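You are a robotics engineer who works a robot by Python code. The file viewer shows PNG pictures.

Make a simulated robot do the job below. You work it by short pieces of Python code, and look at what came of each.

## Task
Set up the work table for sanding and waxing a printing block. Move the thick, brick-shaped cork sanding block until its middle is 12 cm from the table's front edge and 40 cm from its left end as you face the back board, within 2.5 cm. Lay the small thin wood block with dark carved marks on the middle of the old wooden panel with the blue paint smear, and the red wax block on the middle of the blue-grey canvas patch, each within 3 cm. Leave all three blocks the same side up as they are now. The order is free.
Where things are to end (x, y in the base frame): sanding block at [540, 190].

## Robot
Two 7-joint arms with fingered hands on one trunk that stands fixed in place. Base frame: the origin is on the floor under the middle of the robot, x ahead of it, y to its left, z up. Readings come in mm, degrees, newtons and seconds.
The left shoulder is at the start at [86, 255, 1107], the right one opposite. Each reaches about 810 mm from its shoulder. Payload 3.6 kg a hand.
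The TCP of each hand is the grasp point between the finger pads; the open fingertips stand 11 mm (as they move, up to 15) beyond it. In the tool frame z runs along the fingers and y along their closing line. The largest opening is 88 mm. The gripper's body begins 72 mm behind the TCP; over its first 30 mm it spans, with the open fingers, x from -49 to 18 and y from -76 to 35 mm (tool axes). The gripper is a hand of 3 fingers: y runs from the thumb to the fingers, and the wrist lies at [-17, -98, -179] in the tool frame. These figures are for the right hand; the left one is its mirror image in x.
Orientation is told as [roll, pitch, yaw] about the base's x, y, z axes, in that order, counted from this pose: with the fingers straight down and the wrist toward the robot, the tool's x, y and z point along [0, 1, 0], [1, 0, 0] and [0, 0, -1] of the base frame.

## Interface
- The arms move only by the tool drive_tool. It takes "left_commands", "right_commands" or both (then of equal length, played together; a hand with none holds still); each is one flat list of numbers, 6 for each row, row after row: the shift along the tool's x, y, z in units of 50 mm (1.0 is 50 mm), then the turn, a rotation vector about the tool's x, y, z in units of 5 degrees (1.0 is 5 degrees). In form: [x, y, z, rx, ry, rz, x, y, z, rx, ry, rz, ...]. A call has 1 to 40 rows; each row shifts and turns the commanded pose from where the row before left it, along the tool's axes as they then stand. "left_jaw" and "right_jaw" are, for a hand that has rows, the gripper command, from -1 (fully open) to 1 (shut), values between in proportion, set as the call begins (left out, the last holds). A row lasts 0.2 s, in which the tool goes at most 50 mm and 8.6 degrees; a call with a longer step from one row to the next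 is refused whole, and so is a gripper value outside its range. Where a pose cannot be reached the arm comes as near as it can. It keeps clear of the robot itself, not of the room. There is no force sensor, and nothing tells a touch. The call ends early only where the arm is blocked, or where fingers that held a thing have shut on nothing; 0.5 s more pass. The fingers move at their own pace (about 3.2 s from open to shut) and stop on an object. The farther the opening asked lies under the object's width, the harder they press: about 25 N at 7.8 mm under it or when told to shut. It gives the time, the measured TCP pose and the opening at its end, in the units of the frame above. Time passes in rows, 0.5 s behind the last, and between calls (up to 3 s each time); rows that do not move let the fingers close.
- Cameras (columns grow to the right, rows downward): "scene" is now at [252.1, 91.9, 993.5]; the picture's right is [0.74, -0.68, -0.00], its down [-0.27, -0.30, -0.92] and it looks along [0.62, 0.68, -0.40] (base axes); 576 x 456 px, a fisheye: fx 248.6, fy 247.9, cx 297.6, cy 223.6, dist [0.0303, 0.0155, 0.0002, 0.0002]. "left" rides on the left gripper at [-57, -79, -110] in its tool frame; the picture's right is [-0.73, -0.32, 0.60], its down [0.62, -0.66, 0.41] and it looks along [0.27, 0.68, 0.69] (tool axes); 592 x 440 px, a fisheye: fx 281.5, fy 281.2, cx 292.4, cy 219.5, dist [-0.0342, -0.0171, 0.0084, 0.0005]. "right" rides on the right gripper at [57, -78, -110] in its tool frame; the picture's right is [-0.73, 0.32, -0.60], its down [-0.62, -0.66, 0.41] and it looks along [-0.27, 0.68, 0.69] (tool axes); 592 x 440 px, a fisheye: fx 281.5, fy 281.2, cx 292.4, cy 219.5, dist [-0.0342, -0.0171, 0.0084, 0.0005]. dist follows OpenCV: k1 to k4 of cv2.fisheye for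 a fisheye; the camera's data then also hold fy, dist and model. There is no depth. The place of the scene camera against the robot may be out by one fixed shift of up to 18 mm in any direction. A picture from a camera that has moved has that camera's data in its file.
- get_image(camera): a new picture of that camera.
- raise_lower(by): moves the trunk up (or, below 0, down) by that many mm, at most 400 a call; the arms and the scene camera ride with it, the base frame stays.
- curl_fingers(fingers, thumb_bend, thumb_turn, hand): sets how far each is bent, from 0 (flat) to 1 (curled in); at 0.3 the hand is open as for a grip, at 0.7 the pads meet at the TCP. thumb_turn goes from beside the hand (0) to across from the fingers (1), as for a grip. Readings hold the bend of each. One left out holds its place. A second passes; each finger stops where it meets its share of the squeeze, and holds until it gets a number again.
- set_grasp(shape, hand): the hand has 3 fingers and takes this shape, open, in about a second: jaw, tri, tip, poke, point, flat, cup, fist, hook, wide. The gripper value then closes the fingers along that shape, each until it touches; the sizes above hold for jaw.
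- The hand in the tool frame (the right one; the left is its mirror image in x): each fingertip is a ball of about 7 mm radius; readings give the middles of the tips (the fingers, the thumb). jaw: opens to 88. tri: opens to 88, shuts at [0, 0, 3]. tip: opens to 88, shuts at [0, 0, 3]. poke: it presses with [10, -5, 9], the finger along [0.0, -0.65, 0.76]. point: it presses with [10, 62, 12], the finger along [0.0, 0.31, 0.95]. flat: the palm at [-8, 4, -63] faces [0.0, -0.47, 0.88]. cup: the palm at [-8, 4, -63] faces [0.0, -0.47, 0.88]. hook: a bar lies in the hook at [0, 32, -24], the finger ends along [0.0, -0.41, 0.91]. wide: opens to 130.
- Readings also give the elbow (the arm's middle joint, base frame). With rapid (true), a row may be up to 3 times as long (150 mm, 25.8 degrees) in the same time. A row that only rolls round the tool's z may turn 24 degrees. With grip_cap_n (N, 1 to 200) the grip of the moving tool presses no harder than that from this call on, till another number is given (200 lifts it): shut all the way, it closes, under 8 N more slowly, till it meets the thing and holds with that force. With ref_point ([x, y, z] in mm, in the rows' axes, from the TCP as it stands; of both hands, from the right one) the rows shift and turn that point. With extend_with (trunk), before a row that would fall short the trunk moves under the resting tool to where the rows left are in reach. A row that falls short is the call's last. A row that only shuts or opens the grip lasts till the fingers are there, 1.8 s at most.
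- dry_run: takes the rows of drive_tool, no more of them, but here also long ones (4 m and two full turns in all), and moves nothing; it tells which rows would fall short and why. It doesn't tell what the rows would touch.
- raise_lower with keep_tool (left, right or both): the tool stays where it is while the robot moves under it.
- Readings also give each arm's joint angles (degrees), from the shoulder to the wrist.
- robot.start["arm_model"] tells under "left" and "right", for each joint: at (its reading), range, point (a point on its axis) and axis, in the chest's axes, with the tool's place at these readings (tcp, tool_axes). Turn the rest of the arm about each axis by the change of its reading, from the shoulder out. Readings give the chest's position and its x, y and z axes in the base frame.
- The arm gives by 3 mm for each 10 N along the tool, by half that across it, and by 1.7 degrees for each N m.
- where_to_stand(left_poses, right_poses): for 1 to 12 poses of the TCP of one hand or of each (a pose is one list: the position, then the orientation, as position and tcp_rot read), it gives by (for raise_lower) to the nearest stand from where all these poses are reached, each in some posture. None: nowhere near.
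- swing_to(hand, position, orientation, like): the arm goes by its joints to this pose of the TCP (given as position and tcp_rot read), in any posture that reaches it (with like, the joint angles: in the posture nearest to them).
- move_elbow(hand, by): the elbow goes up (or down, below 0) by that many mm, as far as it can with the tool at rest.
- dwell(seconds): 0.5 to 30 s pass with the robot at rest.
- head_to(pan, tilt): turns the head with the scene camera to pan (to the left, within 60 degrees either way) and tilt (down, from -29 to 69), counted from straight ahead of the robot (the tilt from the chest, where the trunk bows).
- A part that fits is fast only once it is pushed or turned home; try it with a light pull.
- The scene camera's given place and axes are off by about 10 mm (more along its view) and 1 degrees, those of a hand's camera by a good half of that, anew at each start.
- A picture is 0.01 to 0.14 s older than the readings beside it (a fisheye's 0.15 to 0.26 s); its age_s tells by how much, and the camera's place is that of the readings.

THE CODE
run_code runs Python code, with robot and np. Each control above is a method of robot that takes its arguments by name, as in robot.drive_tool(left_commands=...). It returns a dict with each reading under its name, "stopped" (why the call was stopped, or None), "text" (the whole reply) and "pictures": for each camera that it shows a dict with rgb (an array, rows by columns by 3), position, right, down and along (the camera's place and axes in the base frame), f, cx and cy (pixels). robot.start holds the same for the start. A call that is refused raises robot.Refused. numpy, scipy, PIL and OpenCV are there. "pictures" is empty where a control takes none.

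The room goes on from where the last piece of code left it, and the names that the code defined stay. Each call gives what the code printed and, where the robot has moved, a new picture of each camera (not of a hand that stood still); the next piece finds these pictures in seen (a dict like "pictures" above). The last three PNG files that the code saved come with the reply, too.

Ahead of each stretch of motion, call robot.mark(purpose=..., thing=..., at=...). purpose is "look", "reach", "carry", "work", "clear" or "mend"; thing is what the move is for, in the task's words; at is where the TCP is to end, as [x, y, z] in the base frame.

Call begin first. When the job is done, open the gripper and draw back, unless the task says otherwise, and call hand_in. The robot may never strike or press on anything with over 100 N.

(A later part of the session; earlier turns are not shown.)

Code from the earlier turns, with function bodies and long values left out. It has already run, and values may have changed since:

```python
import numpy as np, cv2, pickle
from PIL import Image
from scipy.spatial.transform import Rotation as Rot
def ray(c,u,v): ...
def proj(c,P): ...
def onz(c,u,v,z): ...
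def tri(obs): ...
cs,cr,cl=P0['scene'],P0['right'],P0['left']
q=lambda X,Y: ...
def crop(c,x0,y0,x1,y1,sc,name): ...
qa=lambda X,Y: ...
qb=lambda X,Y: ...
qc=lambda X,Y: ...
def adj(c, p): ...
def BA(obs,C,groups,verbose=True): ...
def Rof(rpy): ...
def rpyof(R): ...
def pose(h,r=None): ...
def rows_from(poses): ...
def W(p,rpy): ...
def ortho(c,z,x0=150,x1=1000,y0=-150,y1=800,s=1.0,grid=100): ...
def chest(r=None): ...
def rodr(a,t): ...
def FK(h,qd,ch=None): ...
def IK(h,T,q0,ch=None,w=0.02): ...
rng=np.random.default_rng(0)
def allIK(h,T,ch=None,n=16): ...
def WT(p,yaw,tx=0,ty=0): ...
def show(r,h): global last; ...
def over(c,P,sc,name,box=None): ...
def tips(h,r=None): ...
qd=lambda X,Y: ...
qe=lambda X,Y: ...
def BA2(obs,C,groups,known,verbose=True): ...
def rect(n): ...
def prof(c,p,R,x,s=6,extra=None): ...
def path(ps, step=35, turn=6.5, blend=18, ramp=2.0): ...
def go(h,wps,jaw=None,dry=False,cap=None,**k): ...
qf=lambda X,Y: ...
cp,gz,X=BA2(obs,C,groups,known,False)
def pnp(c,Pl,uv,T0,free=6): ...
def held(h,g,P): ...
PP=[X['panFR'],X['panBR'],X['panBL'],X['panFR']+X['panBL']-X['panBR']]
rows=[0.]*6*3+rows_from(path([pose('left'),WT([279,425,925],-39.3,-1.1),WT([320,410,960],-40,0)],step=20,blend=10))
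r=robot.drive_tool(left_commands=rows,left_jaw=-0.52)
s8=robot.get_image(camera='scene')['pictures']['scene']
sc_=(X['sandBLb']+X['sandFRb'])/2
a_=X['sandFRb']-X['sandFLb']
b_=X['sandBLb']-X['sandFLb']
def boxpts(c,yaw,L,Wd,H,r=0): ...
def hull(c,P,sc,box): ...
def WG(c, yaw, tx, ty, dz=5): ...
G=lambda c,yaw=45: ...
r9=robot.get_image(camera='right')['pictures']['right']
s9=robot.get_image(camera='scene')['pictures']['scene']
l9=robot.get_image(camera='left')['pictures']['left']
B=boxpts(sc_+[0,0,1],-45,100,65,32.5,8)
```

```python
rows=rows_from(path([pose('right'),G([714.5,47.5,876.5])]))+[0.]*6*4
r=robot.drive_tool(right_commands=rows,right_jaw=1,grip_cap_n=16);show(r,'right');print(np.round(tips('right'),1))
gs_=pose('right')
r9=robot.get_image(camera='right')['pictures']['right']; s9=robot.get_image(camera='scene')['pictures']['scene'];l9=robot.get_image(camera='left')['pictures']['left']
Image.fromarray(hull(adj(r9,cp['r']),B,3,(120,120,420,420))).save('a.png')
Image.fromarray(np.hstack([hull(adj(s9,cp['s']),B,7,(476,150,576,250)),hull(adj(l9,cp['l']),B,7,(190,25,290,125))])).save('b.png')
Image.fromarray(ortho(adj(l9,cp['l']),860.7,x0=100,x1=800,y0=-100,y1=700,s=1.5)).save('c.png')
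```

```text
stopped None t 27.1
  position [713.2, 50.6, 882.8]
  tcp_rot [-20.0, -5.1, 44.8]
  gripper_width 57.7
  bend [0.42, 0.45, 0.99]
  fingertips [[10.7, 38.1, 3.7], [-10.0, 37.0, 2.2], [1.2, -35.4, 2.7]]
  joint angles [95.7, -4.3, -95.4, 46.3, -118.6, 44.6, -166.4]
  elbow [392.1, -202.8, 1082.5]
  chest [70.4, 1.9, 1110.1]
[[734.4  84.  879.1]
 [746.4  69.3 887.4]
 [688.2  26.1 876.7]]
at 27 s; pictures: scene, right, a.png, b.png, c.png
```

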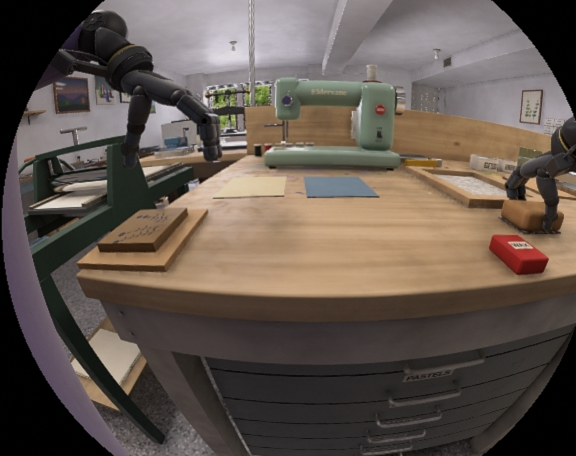

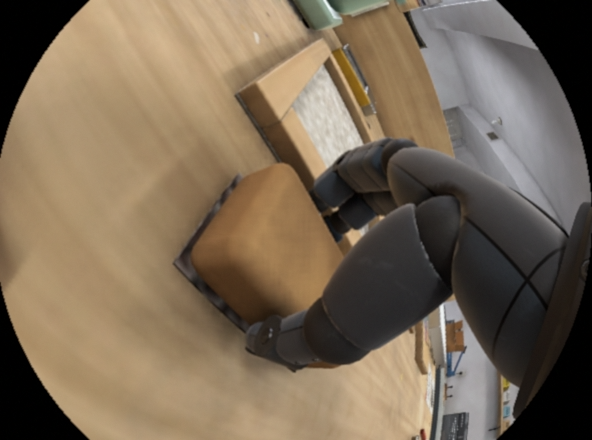

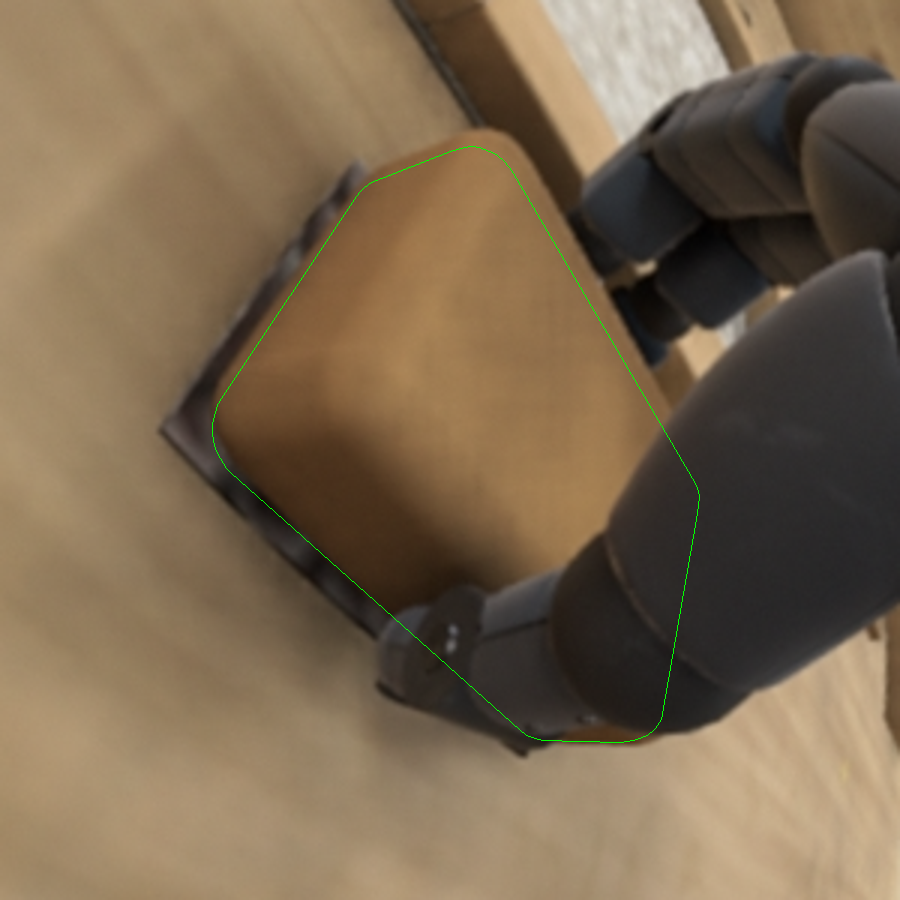

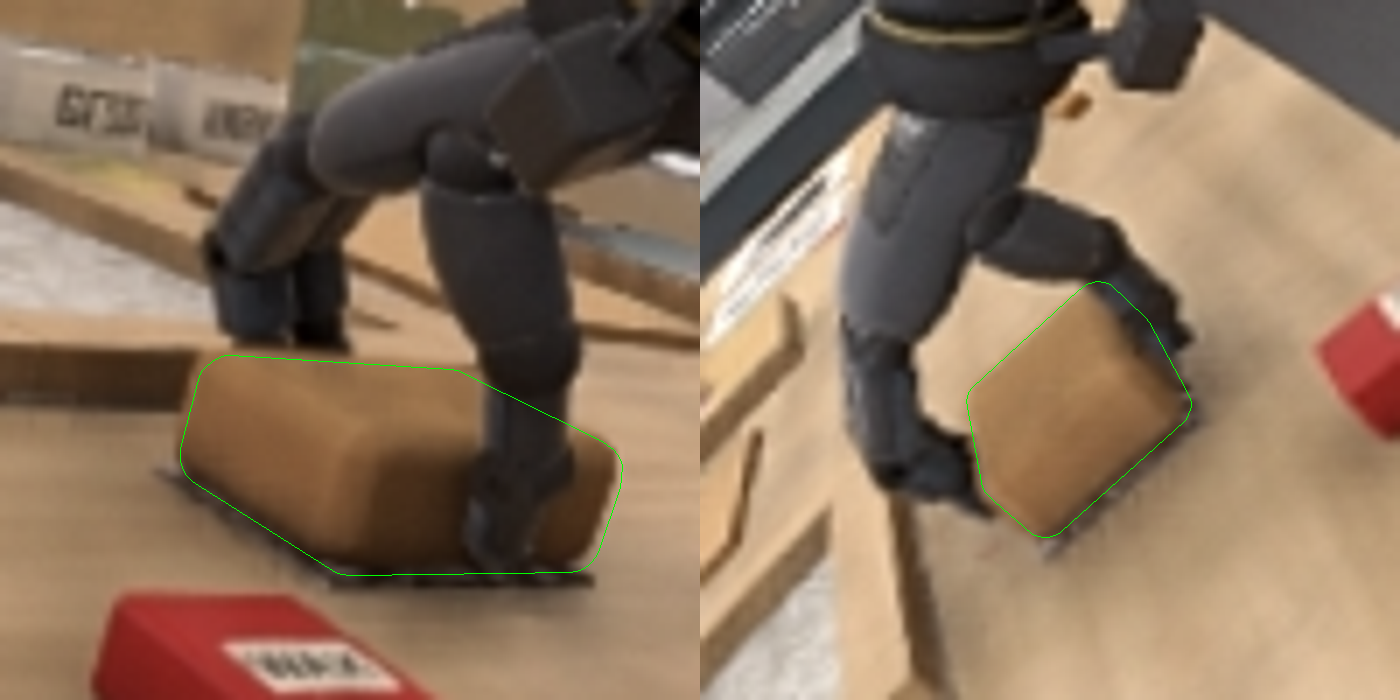

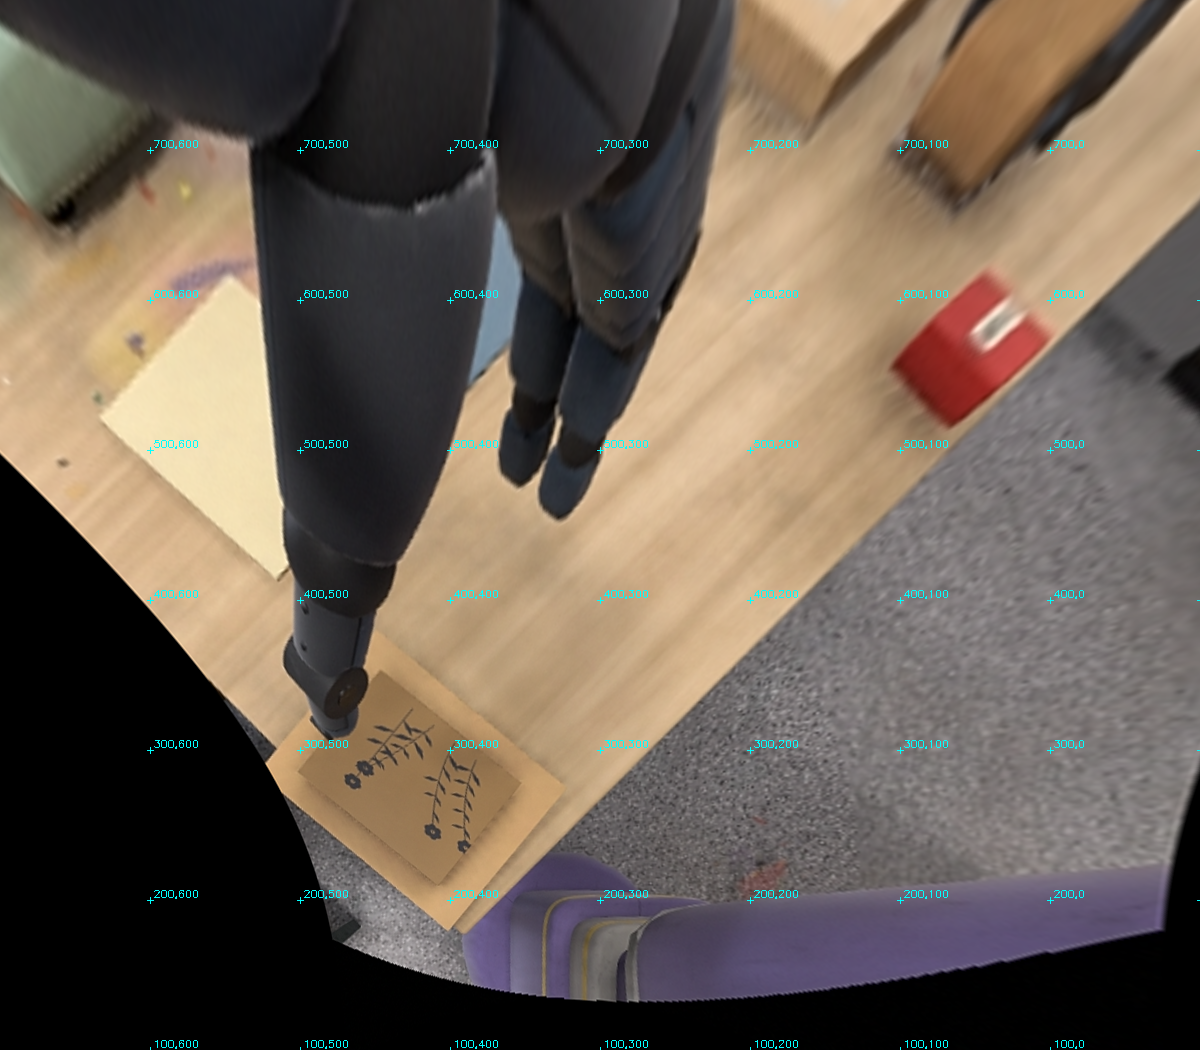

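```python
Rg=G([0,0,0])[1]
robot.mark(purpose='carry',thing='cork sanding block',at=[540,190,882])
go('right',[(np.array([710,53,922.]),Rg),(np.array([546,185,922.]),Rg),(np.array([539.5,190.5,896.]),Rg)],step=24,blend=12,ramp=2.5)
r10=robot.get_image(camera='right')['pictures']['right']; s10=robot.get_image(camera='scene')['pictures']['scene'];l10=robot.get_image(camera='left')['pictures']['left']
B2=np.array(held('right',gs_,B+[2,2.5,0]));print(B2.mean(0),B2.min(0))
Image.fromarray(hull(adj(r10,cp['r']),B2,3,(120,120,420,420))).save('a.png')
Image.fromarray(np.hstack([hull(adj(s10,cp['s']),B2,6,(380,150,500,270)),hull(adj(l10,cp['l']),B2,6,(190,50,310,170))])).save('b.png')
```

```text
stopped None t 30.5
  position [536.7, 188.8, 895.5]
  tcp_rot [-20.1, -5.0, 45.4]
  gripper_width 56.7
  bend [0.43, 0.47, 0.99]
  fingertips [[10.3, 35.9, 3.1], [-9.9, 37.6, 3.5], [-0.6, -37.4, 1.9]]
  joint angles [97.8, -15.0, -96.4, 72.1, -134.9, 67.3, -132.3]
  elbow [381.9, -145.0, 1093.9]
  chest [70.2, 2.3, 1109.6]
[540.39369746 188.30796767 890.2163077 ] [485.42185831 133.26983295 874.33236787]
at 30 s; pictures: scene, right, a.png, b.png
```

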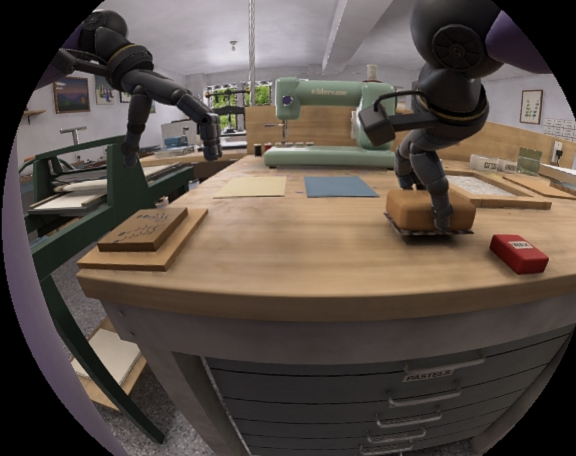

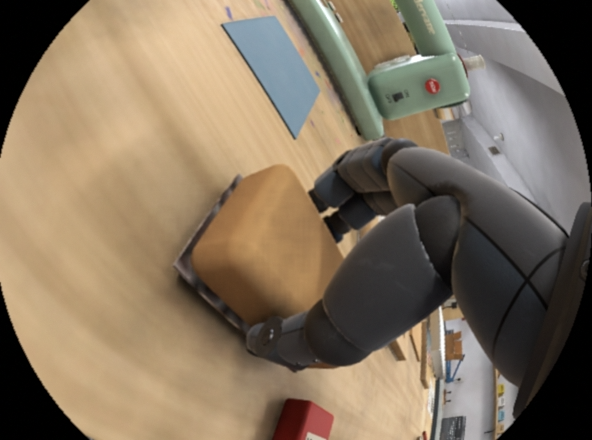

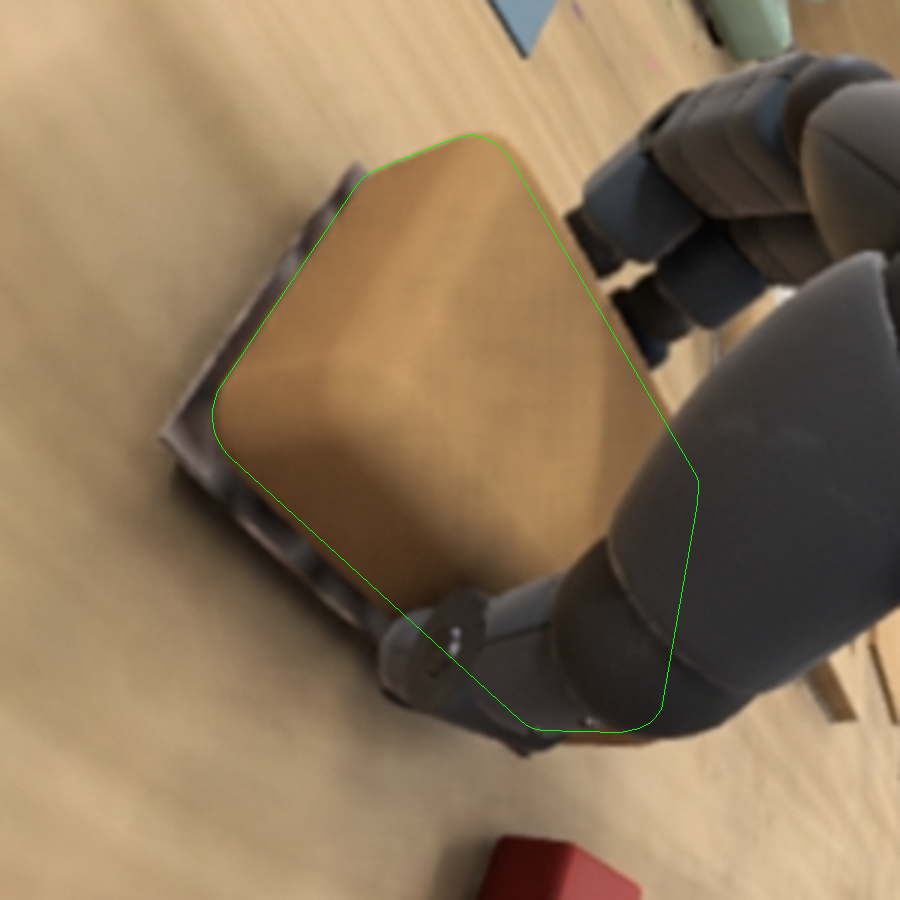

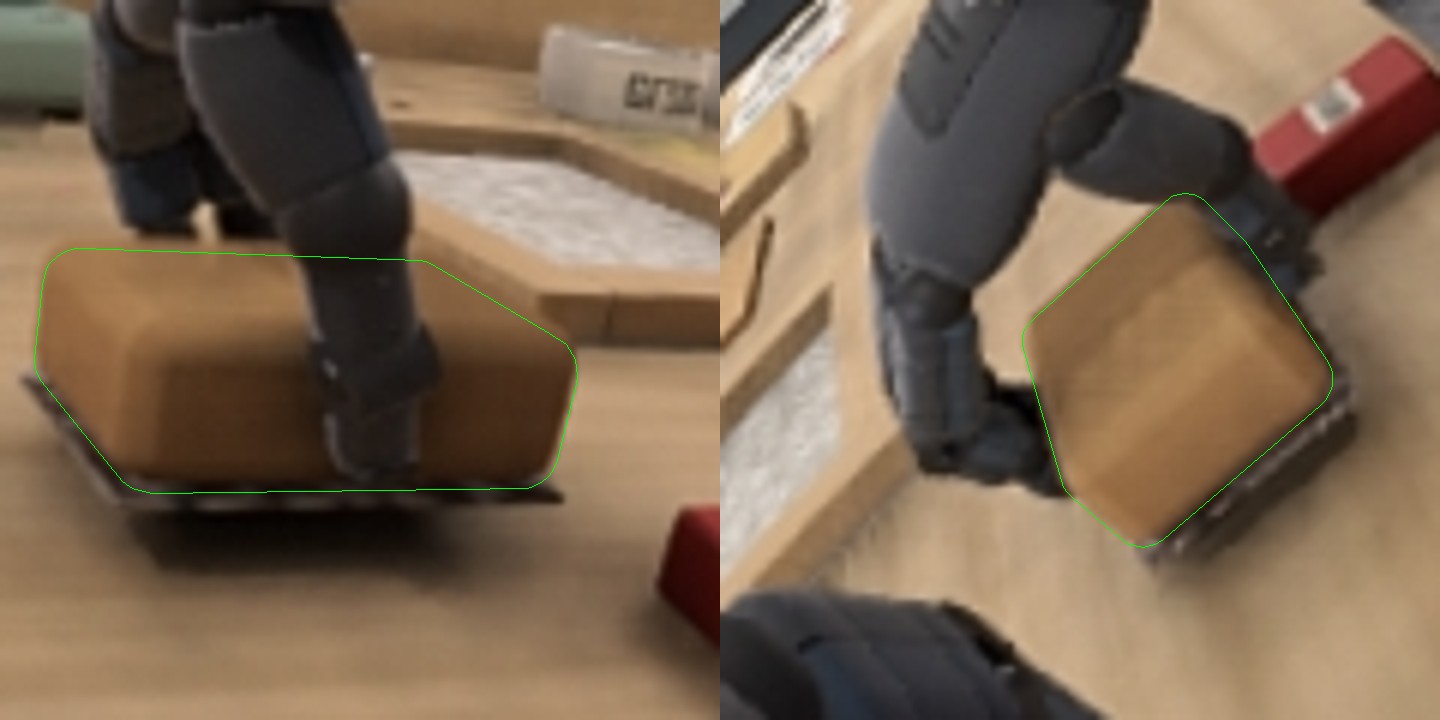

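```python
go('right',[(np.array([538.5,190,881.5]),Rg)],step=6,ramp=1.5)
s10=robot.get_image(camera='scene')['pictures']['scene'];l10=robot.get_image(camera='left')['pictures']['left']
B2=np.array(held('right',gs_,B+[2,2.5,0]));print(B2.mean(0),B2.min(0))
Image.fromarray(np.hstack([hull(adj(s10,cp['s']),B2,6,(380,150,500,270)),hull(adj(l10,cp['l']),B2,6,(190,50,310,170))])).save('b.png')
go('right',[(np.array([536,188,935.]),Rg),WT([490,20,990],35,-3,-10),WT([450,-190,1000],20,0,0)],dry=True)
```

```text
stopped None t 31.4
  position [539.9, 189.8, 881.3]
  tcp_rot [-20.0, -4.9, 44.8]
  gripper_width 58.9
  bend [0.43, 0.44, 0.99]
  fingertips [[10.3, 35.9, 3.1], [-9.9, 37.6, 3.5], [-0.4, -37.2, 3.1]]
  joint angles [93.5, -15.3, -93.8, 70.7, -139.1, 68.5, -134.2]
  elbow [380.4, -142.5, 1070.2]
  chest [70.0, 2.2, 1109.8]
[543.57539391 189.26989067 876.00723468] [488.71100062 134.09769439 860.15450527]
15 rows; every row is in reach
right fingertips at the last pose, as now bent (base frame): [[482.0, -168.0, 996.0], [489.0, -187.0, 996.0], [416.0, -203.0, 996.0]]
at 31 s; pictures: scene, right, b.png
```

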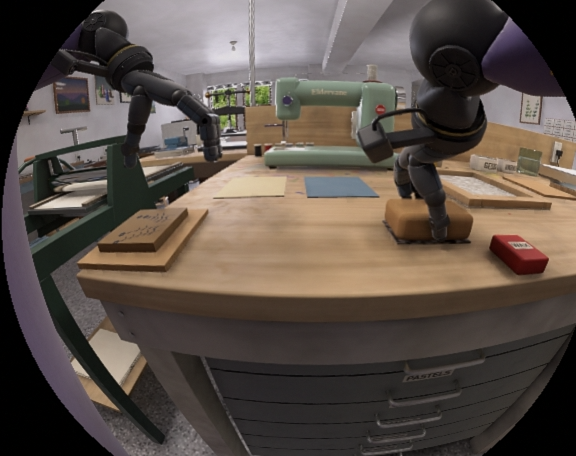

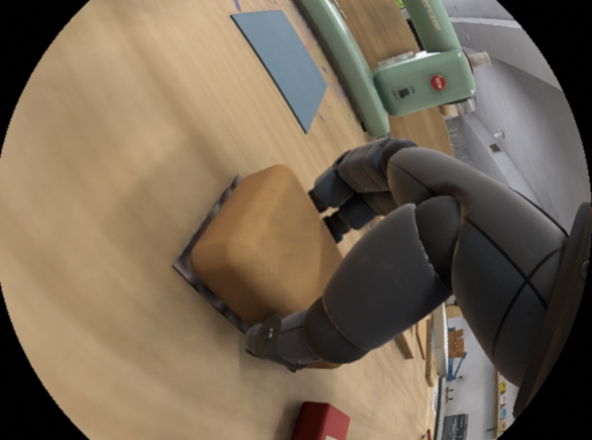

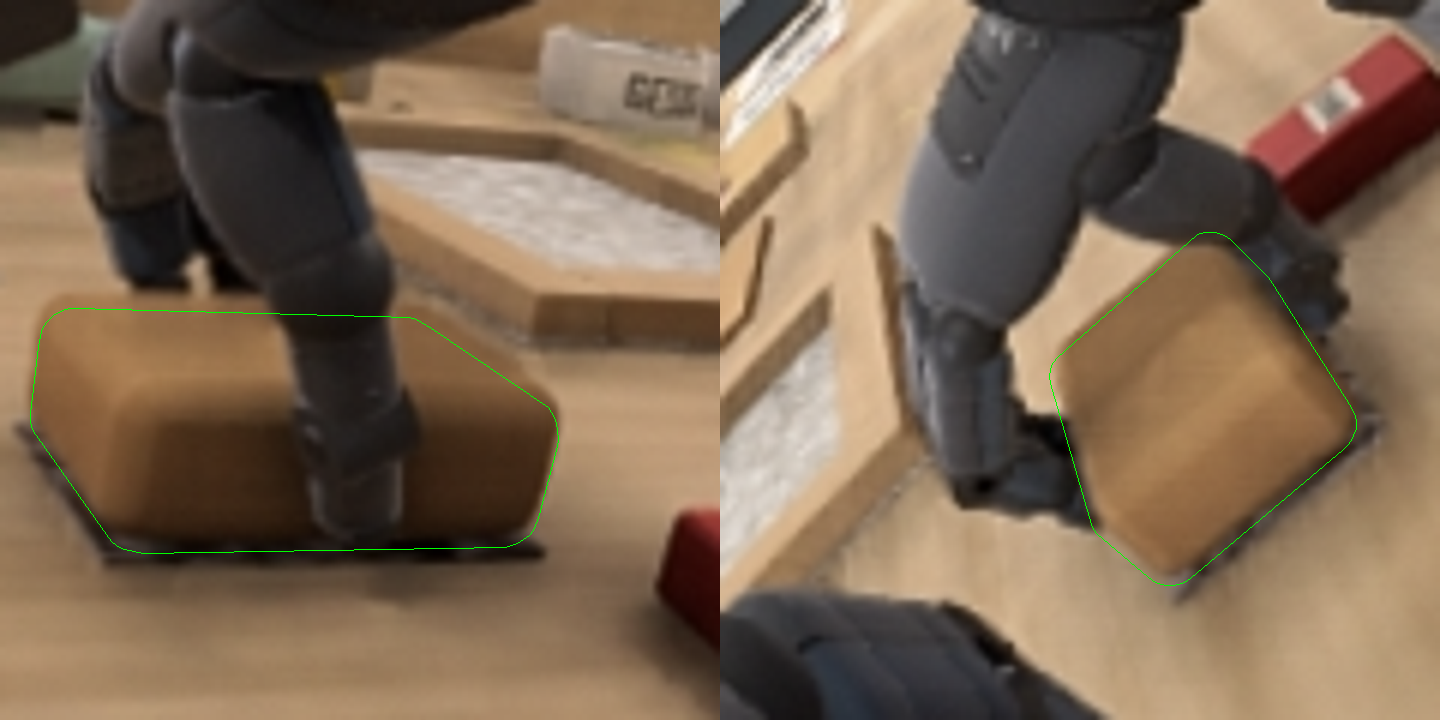

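```python
robot.mark(purpose='clear',thing='cork sanding block',at=[460,-160,1000])
rows=[0.]*6*4+rows_from(path([pose('right'),(np.array([537,190,945.]),Rg),WT([500,40,985],36,-3,-11),WT([460,-160,1000],25,0,0)],step=30,blend=13,ramp=3))
t=robot.dry_run(right_commands=rows)['text'];print(t)
assert 'every row' in t
r=robot.drive_tool(right_commands=rows,right_jaw=-1);show(r,'right')
for via in ([WT([420,300,965],-43),WT([540,90,955],-47.5)],[WT([440,370,960],-40),WT([540,90,955],-47.5)]):
    go('left',via+[WT([550,72,920],-47.5),WT([550,72,875.5],-47.5)],dry=True)
    ps=[pose('left')]+via+[WT([550,72,920],-47.5),WT([550,72,875.5],-47.5),WT([550,72,945],-47.5),WT([636,412,945],-41.5),WT([636,412,877],-41.5),WT([636,412,950],-41.5),WT([480,380,1020],-35)]
    print(robot.dry_run(left_commands=rows_from(ps))['text'])
```

```text
every row is in reach
right fingertips at the last pose, as now bent (base frame): [[490.0, -135.0, 996.0], [499.0, -153.0, 996.0], [427.0, -176.0, 996.0]]
stopped None t 37.5
  position [458.9, -160.2, 998.7]
  tcp_rot [0.2, -0.1, 25.4]
  gripper_width 81.4
  bend [0.3, 0.36, 0.98]
  fingertips [[9.5, 52.1, 4.6], [-10.0, 52.4, 3.8], [0.2, -52.7, 1.0]]
  joint angles [98.4, 53.2, -72.4, 131.8, -109.4, 80.2, -126.7]
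  elbow [290.5, -486.0, 1109.8]
  chest [69.6, -0.0, 1108.9]
16 rows; every row is in reach
left fingertips at the last pose, as now bent (base frame): [[583.0, 22.0, 873.0], [598.0, 36.0, 873.0], [513.0, 113.0, 875.0]]
every row is in reach
left fingertips at the last pose, as now bent (base frame): [[522.0, 337.0, 1019.0], [533.0, 354.0, 1019.0], [434.0, 411.0, 1022.0]]
17 rows; every row is in reach
left fingertips at the last pose, as now bent (base frame): [[583.0, 22.0, 872.0], [598.0, 36.0, 873.0], [513.0, 113.0, 875.0]]
every row is in reach
left fingertips at the last pose, as now bent (base frame): [[522.0, 337.0, 1019.0], [533.0, 354.0, 1019.0], [434.0, 411.0, 1022.0]]
at 38 s; pictures: scene, right
```

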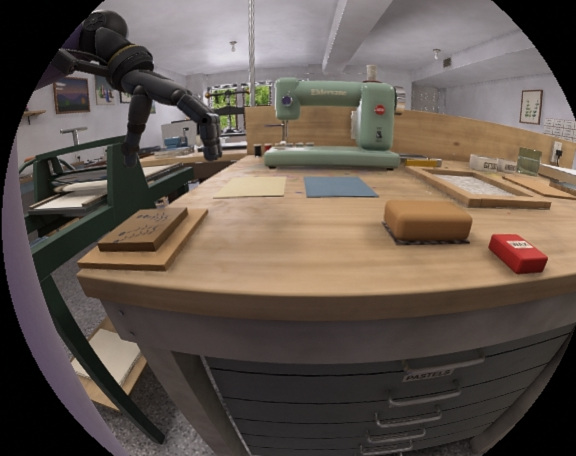

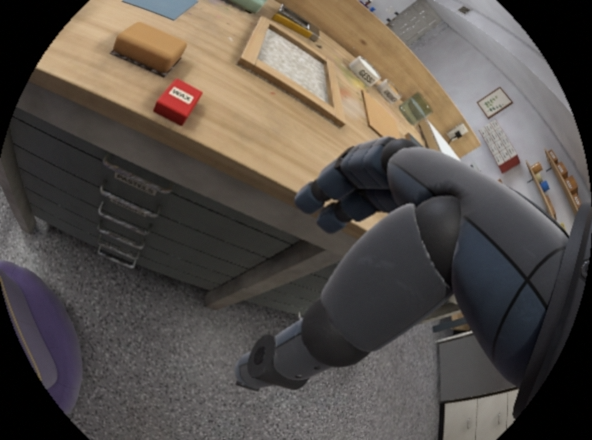

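```python
robot.mark(purpose='reach',thing='red wax block',at=[550,72,878])
go('left',[WT([420,290,965],-43),WT([540,88,950],-47.5),WT([550,72,918],-47.5),WT([550,72,878],-47.5)],jaw=-0.08,step=30,blend=13,ramp=3)
print(np.round(tips('left'),1))
l11=robot.get_image(camera='left')['pictures']['left']; s11=robot.get_image(camera='scene')['pictures']['scene'];r11=robot.get_image(camera='right')['pictures']['right']
BW=boxpts(np.array([550,71.8,860.7]),42.3,60,45,20,2.5)
Image.fromarray(hull(adj(l11,cp['l']),BW,3,(150,120,450,420))).save('a.png')
Image.fromarray(np.hstack([hull(adj(s11,cp['s']),BW,6,(446,180,576,300)),hull(adj(r11,cp['r']),BW,6,(120,30,240,150))])).save('b.png')
```

```text
stopped None t 42.2
  position [551.5, 71.5, 873.9]
  tcp_rot [0.1, 0.2, -47.4]
  gripper_width 69.4
  bend [0.38, 0.39, 0.98]
  fingertips [[-9.8, 43.5, 2.8], [9.7, 42.7, 3.5], [-0.4, -43.1, 2.5]]
  joint angles [98.9, 34.3, -98.1, 102.2, 70.3, -48.0, 28.3]
  elbow [359.0, 406.0, 1104.1]
  chest [71.7, 0.0, 1108.0]
[[573.7  32.9 870.9]
 [587.5  46.6 870.3]
 [522.  103.  871.5]]
at 42 s; pictures: scene, left, a.png, b.png
```

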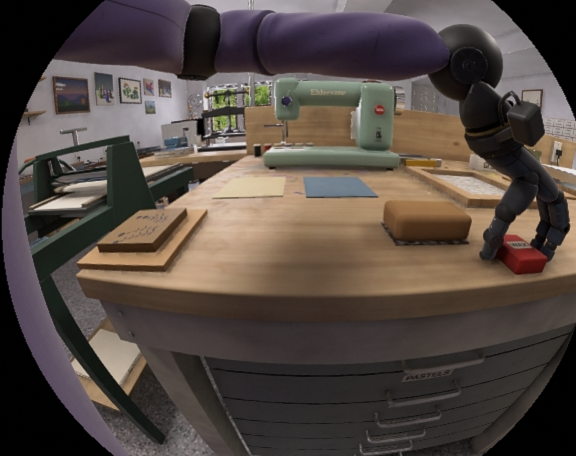

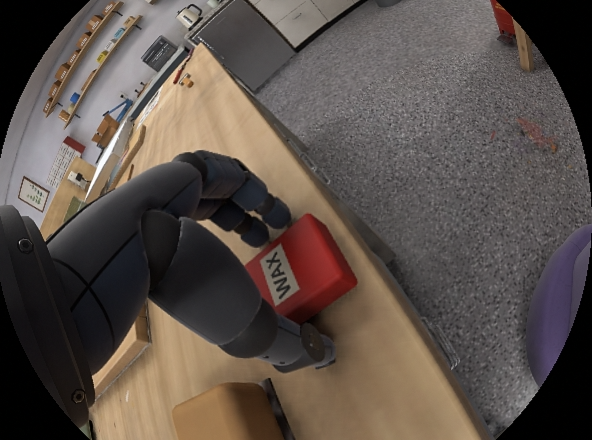

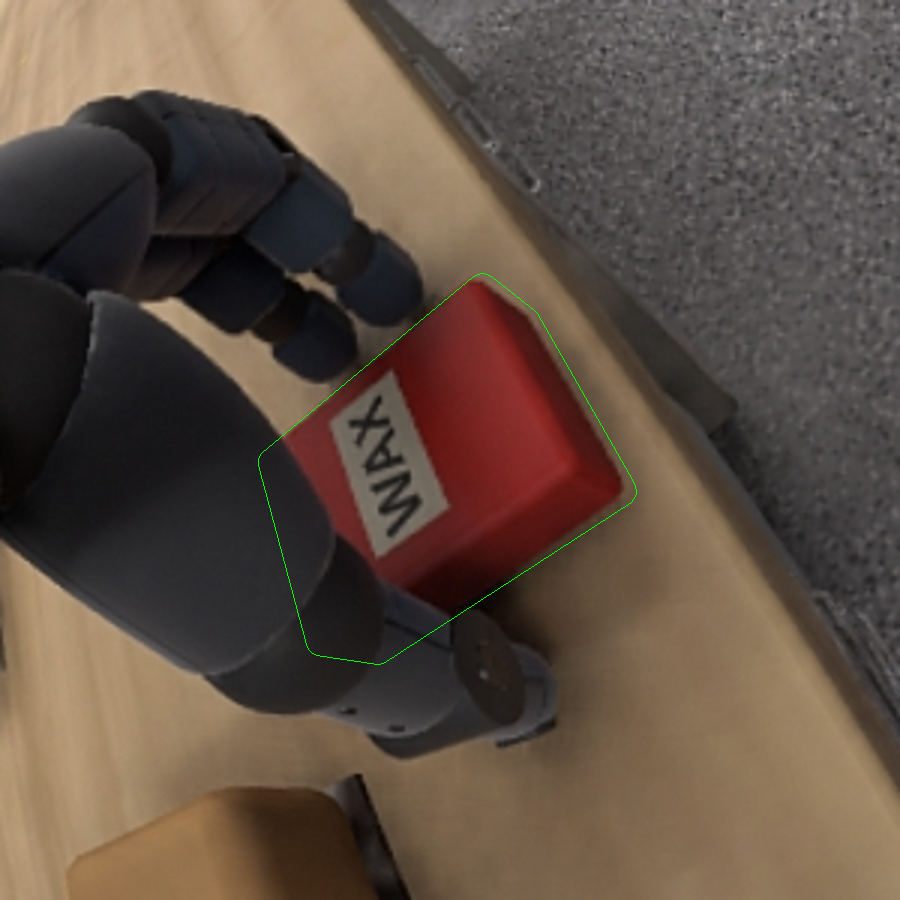

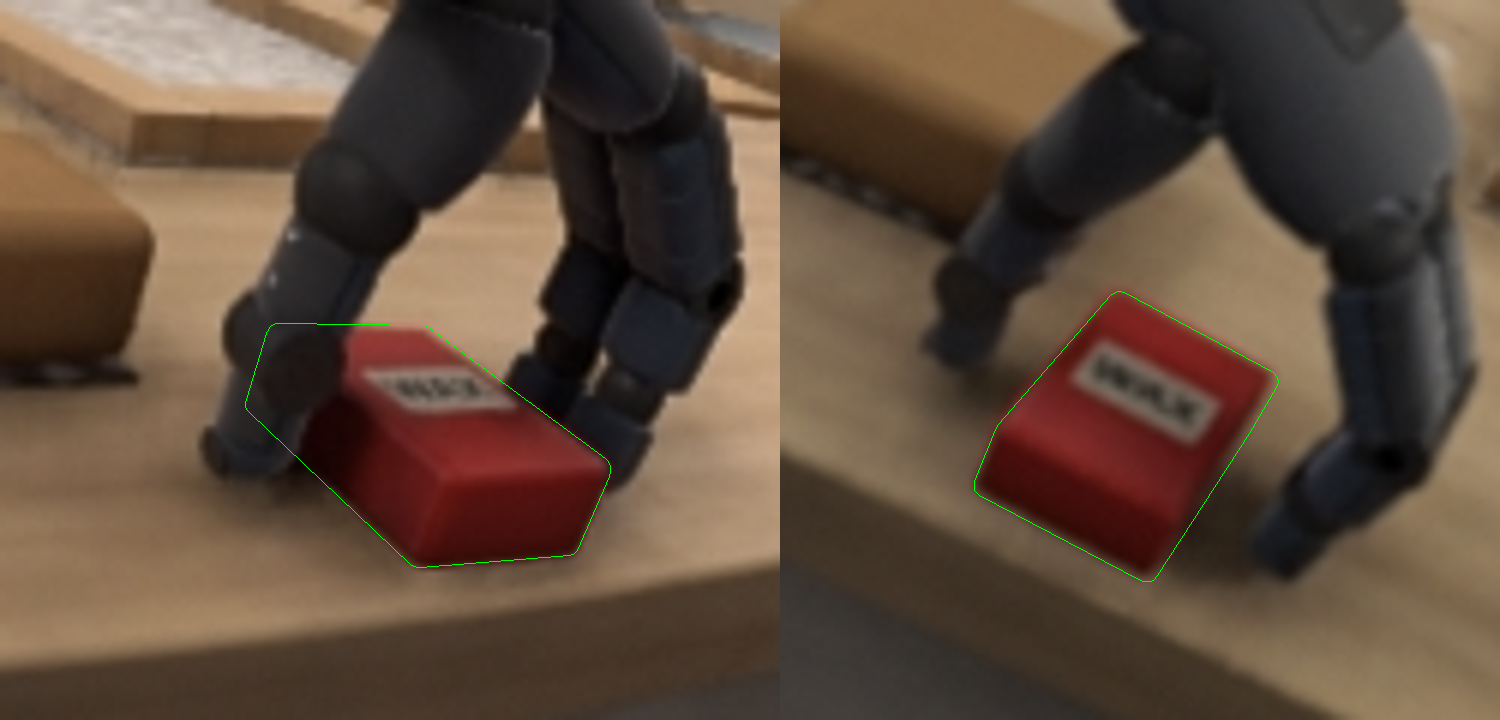

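```python
r=robot.drive_tool(left_commands=[0.]*6*4,left_jaw=1,grip_cap_n=12);show(r,'left');print(np.round(tips('left'),1))
gx=pose('left')
l11=robot.get_image(camera='left')['pictures']['left']; s11=robot.get_image(camera='scene')['pictures']['scene'];r11=robot.get_image(camera='right')['pictures']['right']
Image.fromarray(hull(adj(l11,cp['l']),BW,3,(150,120,450,420))).save('a.png')
Image.fromarray(np.hstack([hull(adj(s11,cp['s']),BW,6,(446,180,576,300)),hull(adj(r11,cp['r']),BW,6,(120,30,240,150))])).save('b.png')
```

```text
stopped None t 46.6
  position [551.5, 71.4, 874.0]
  tcp_rot [0.1, 0.2, -47.4]
  gripper_width 37.2
  bend [0.53, 0.53, 1.0]
  fingertips [[-9.8, 25.9, 4.1], [10.6, 24.9, 4.6], [-0.5, -29.2, 3.0]]
  joint angles [98.9, 34.3, -98.1, 102.2, 70.3, -48.0, 28.3]
  elbow [359.0, 406.0, 1104.1]
  chest [71.7, 0.0, 1108.0]
[[561.8  45.7 869.8]
 [576.2  60.3 869.3]
 [531.4  92.6 871.1]]
at 47 s; pictures: scene, left, a.png, b.png
```

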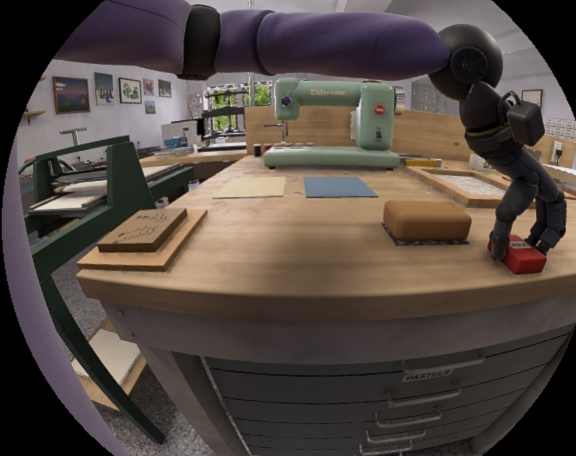

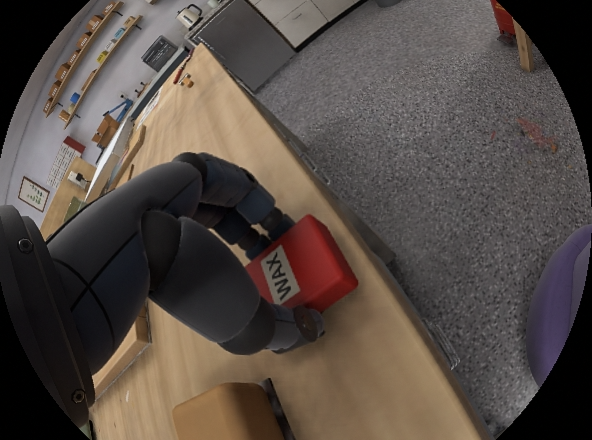

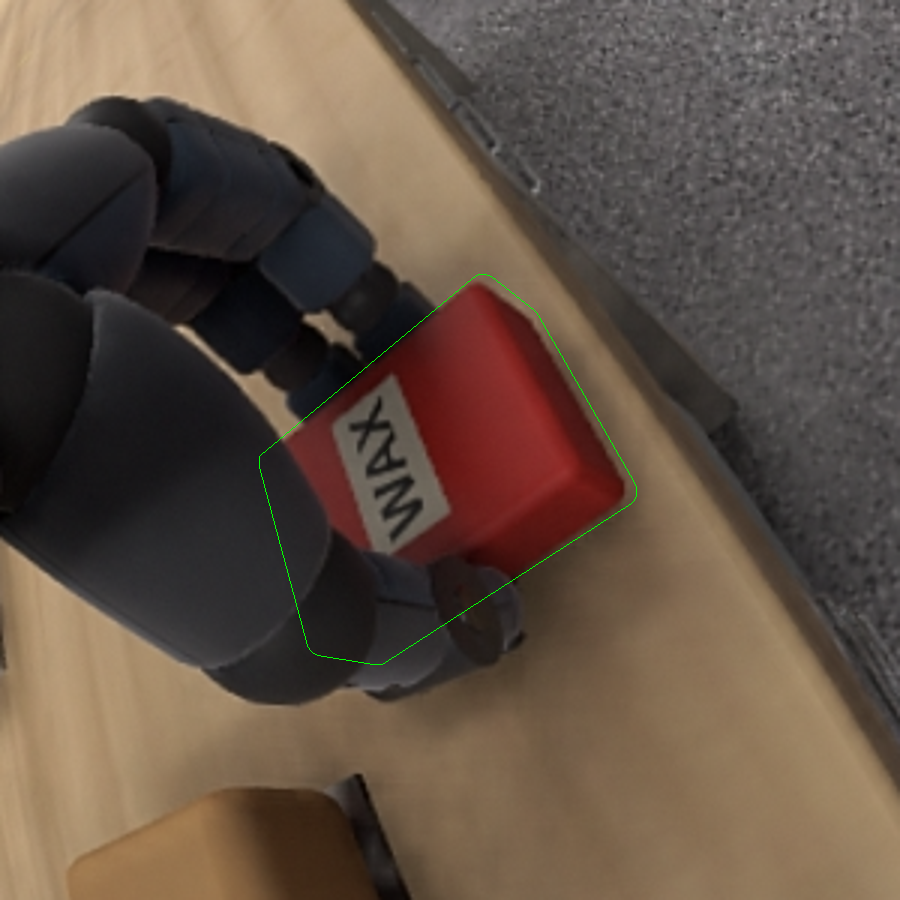

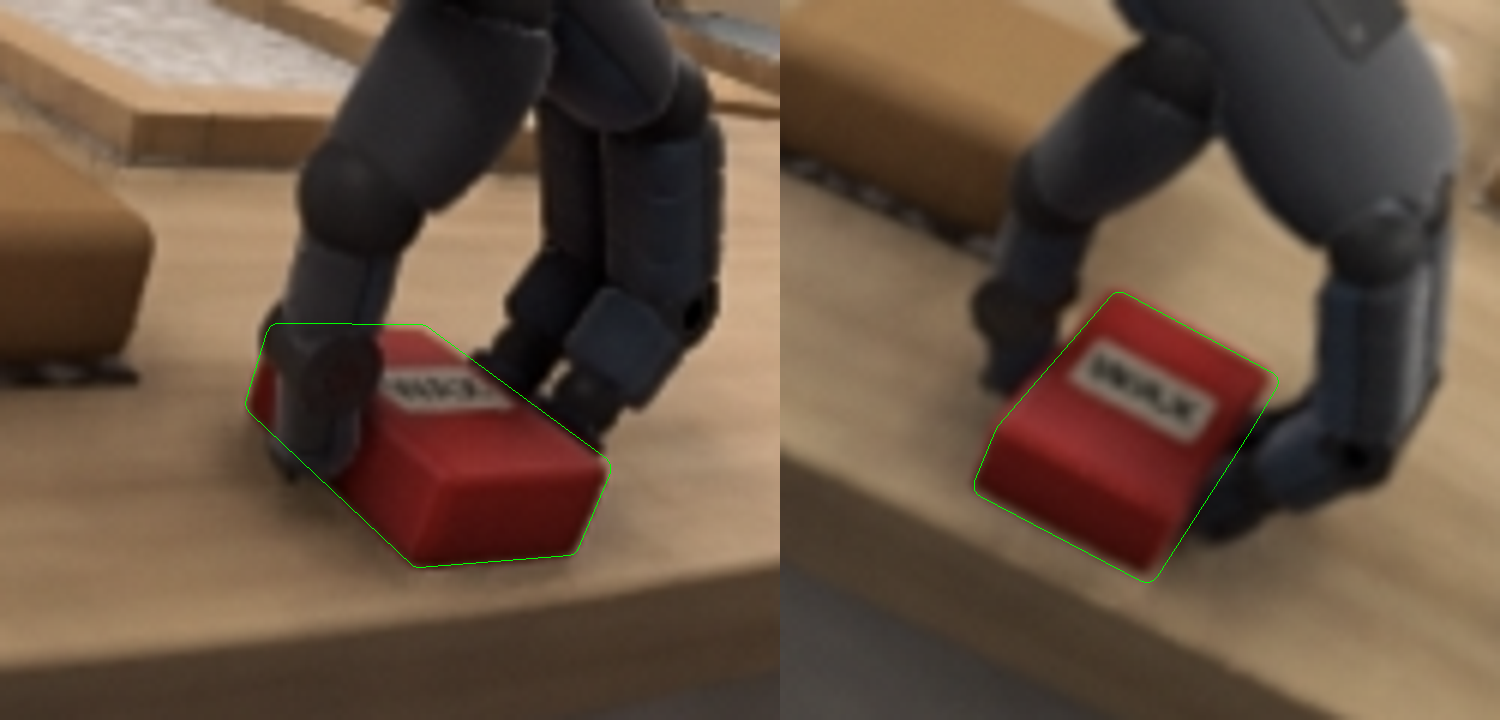

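```python
robot.mark(purpose='carry',thing='red wax block',at=[637,411,876])
go('left',[WT([554,74,948],-47.4),WT([590,220,950],-45),WT([635,405,930],-41.7),WT([637,411,892],-41.5)],step=27,blend=13,ramp=3)
l12=robot.get_image(camera='left')['pictures']['left']; s12=robot.get_image(camera='scene')['pictures']['scene']
B3=np.array(held('left',gx,BW));print(B3.mean(0),B3.min(0))
BP=[X['blue'+k] for k in('FL','FR','BR','BL')]
over(adj(l12,cp['l']),BP+held('left',gx,[X['lab%d'%i] for i in(1,2,3,4)]),3,'a.png')
Image.fromarray(hull(adj(s12,cp['s']),B3,9,(290,130,400,215))).save('b.png')
```

```text
stopped None t 51.6
  position [637.3, 410.4, 894.2]
  tcp_rot [0.3, 0.0, -41.4]
  gripper_width 37.6
  bend [0.53, 0.53, 1.0]
  fingertips [[-9.8, 25.9, 4.1], [10.6, 24.9, 4.6], [-0.5, -29.2, 3.0]]
  joint angles [94.6, 56.5, -87.0, 64.7, 110.9, -57.1, -40.7]
  elbow [282.9, 500.0, 1092.7]
  chest [70.5, 0.3, 1110.6]
[635.75273976 410.51486181 891.0210666 ] [600.09048154 374.3596381  880.75353142]
at 52 s; pictures: scene, left, a.png, b.png
```

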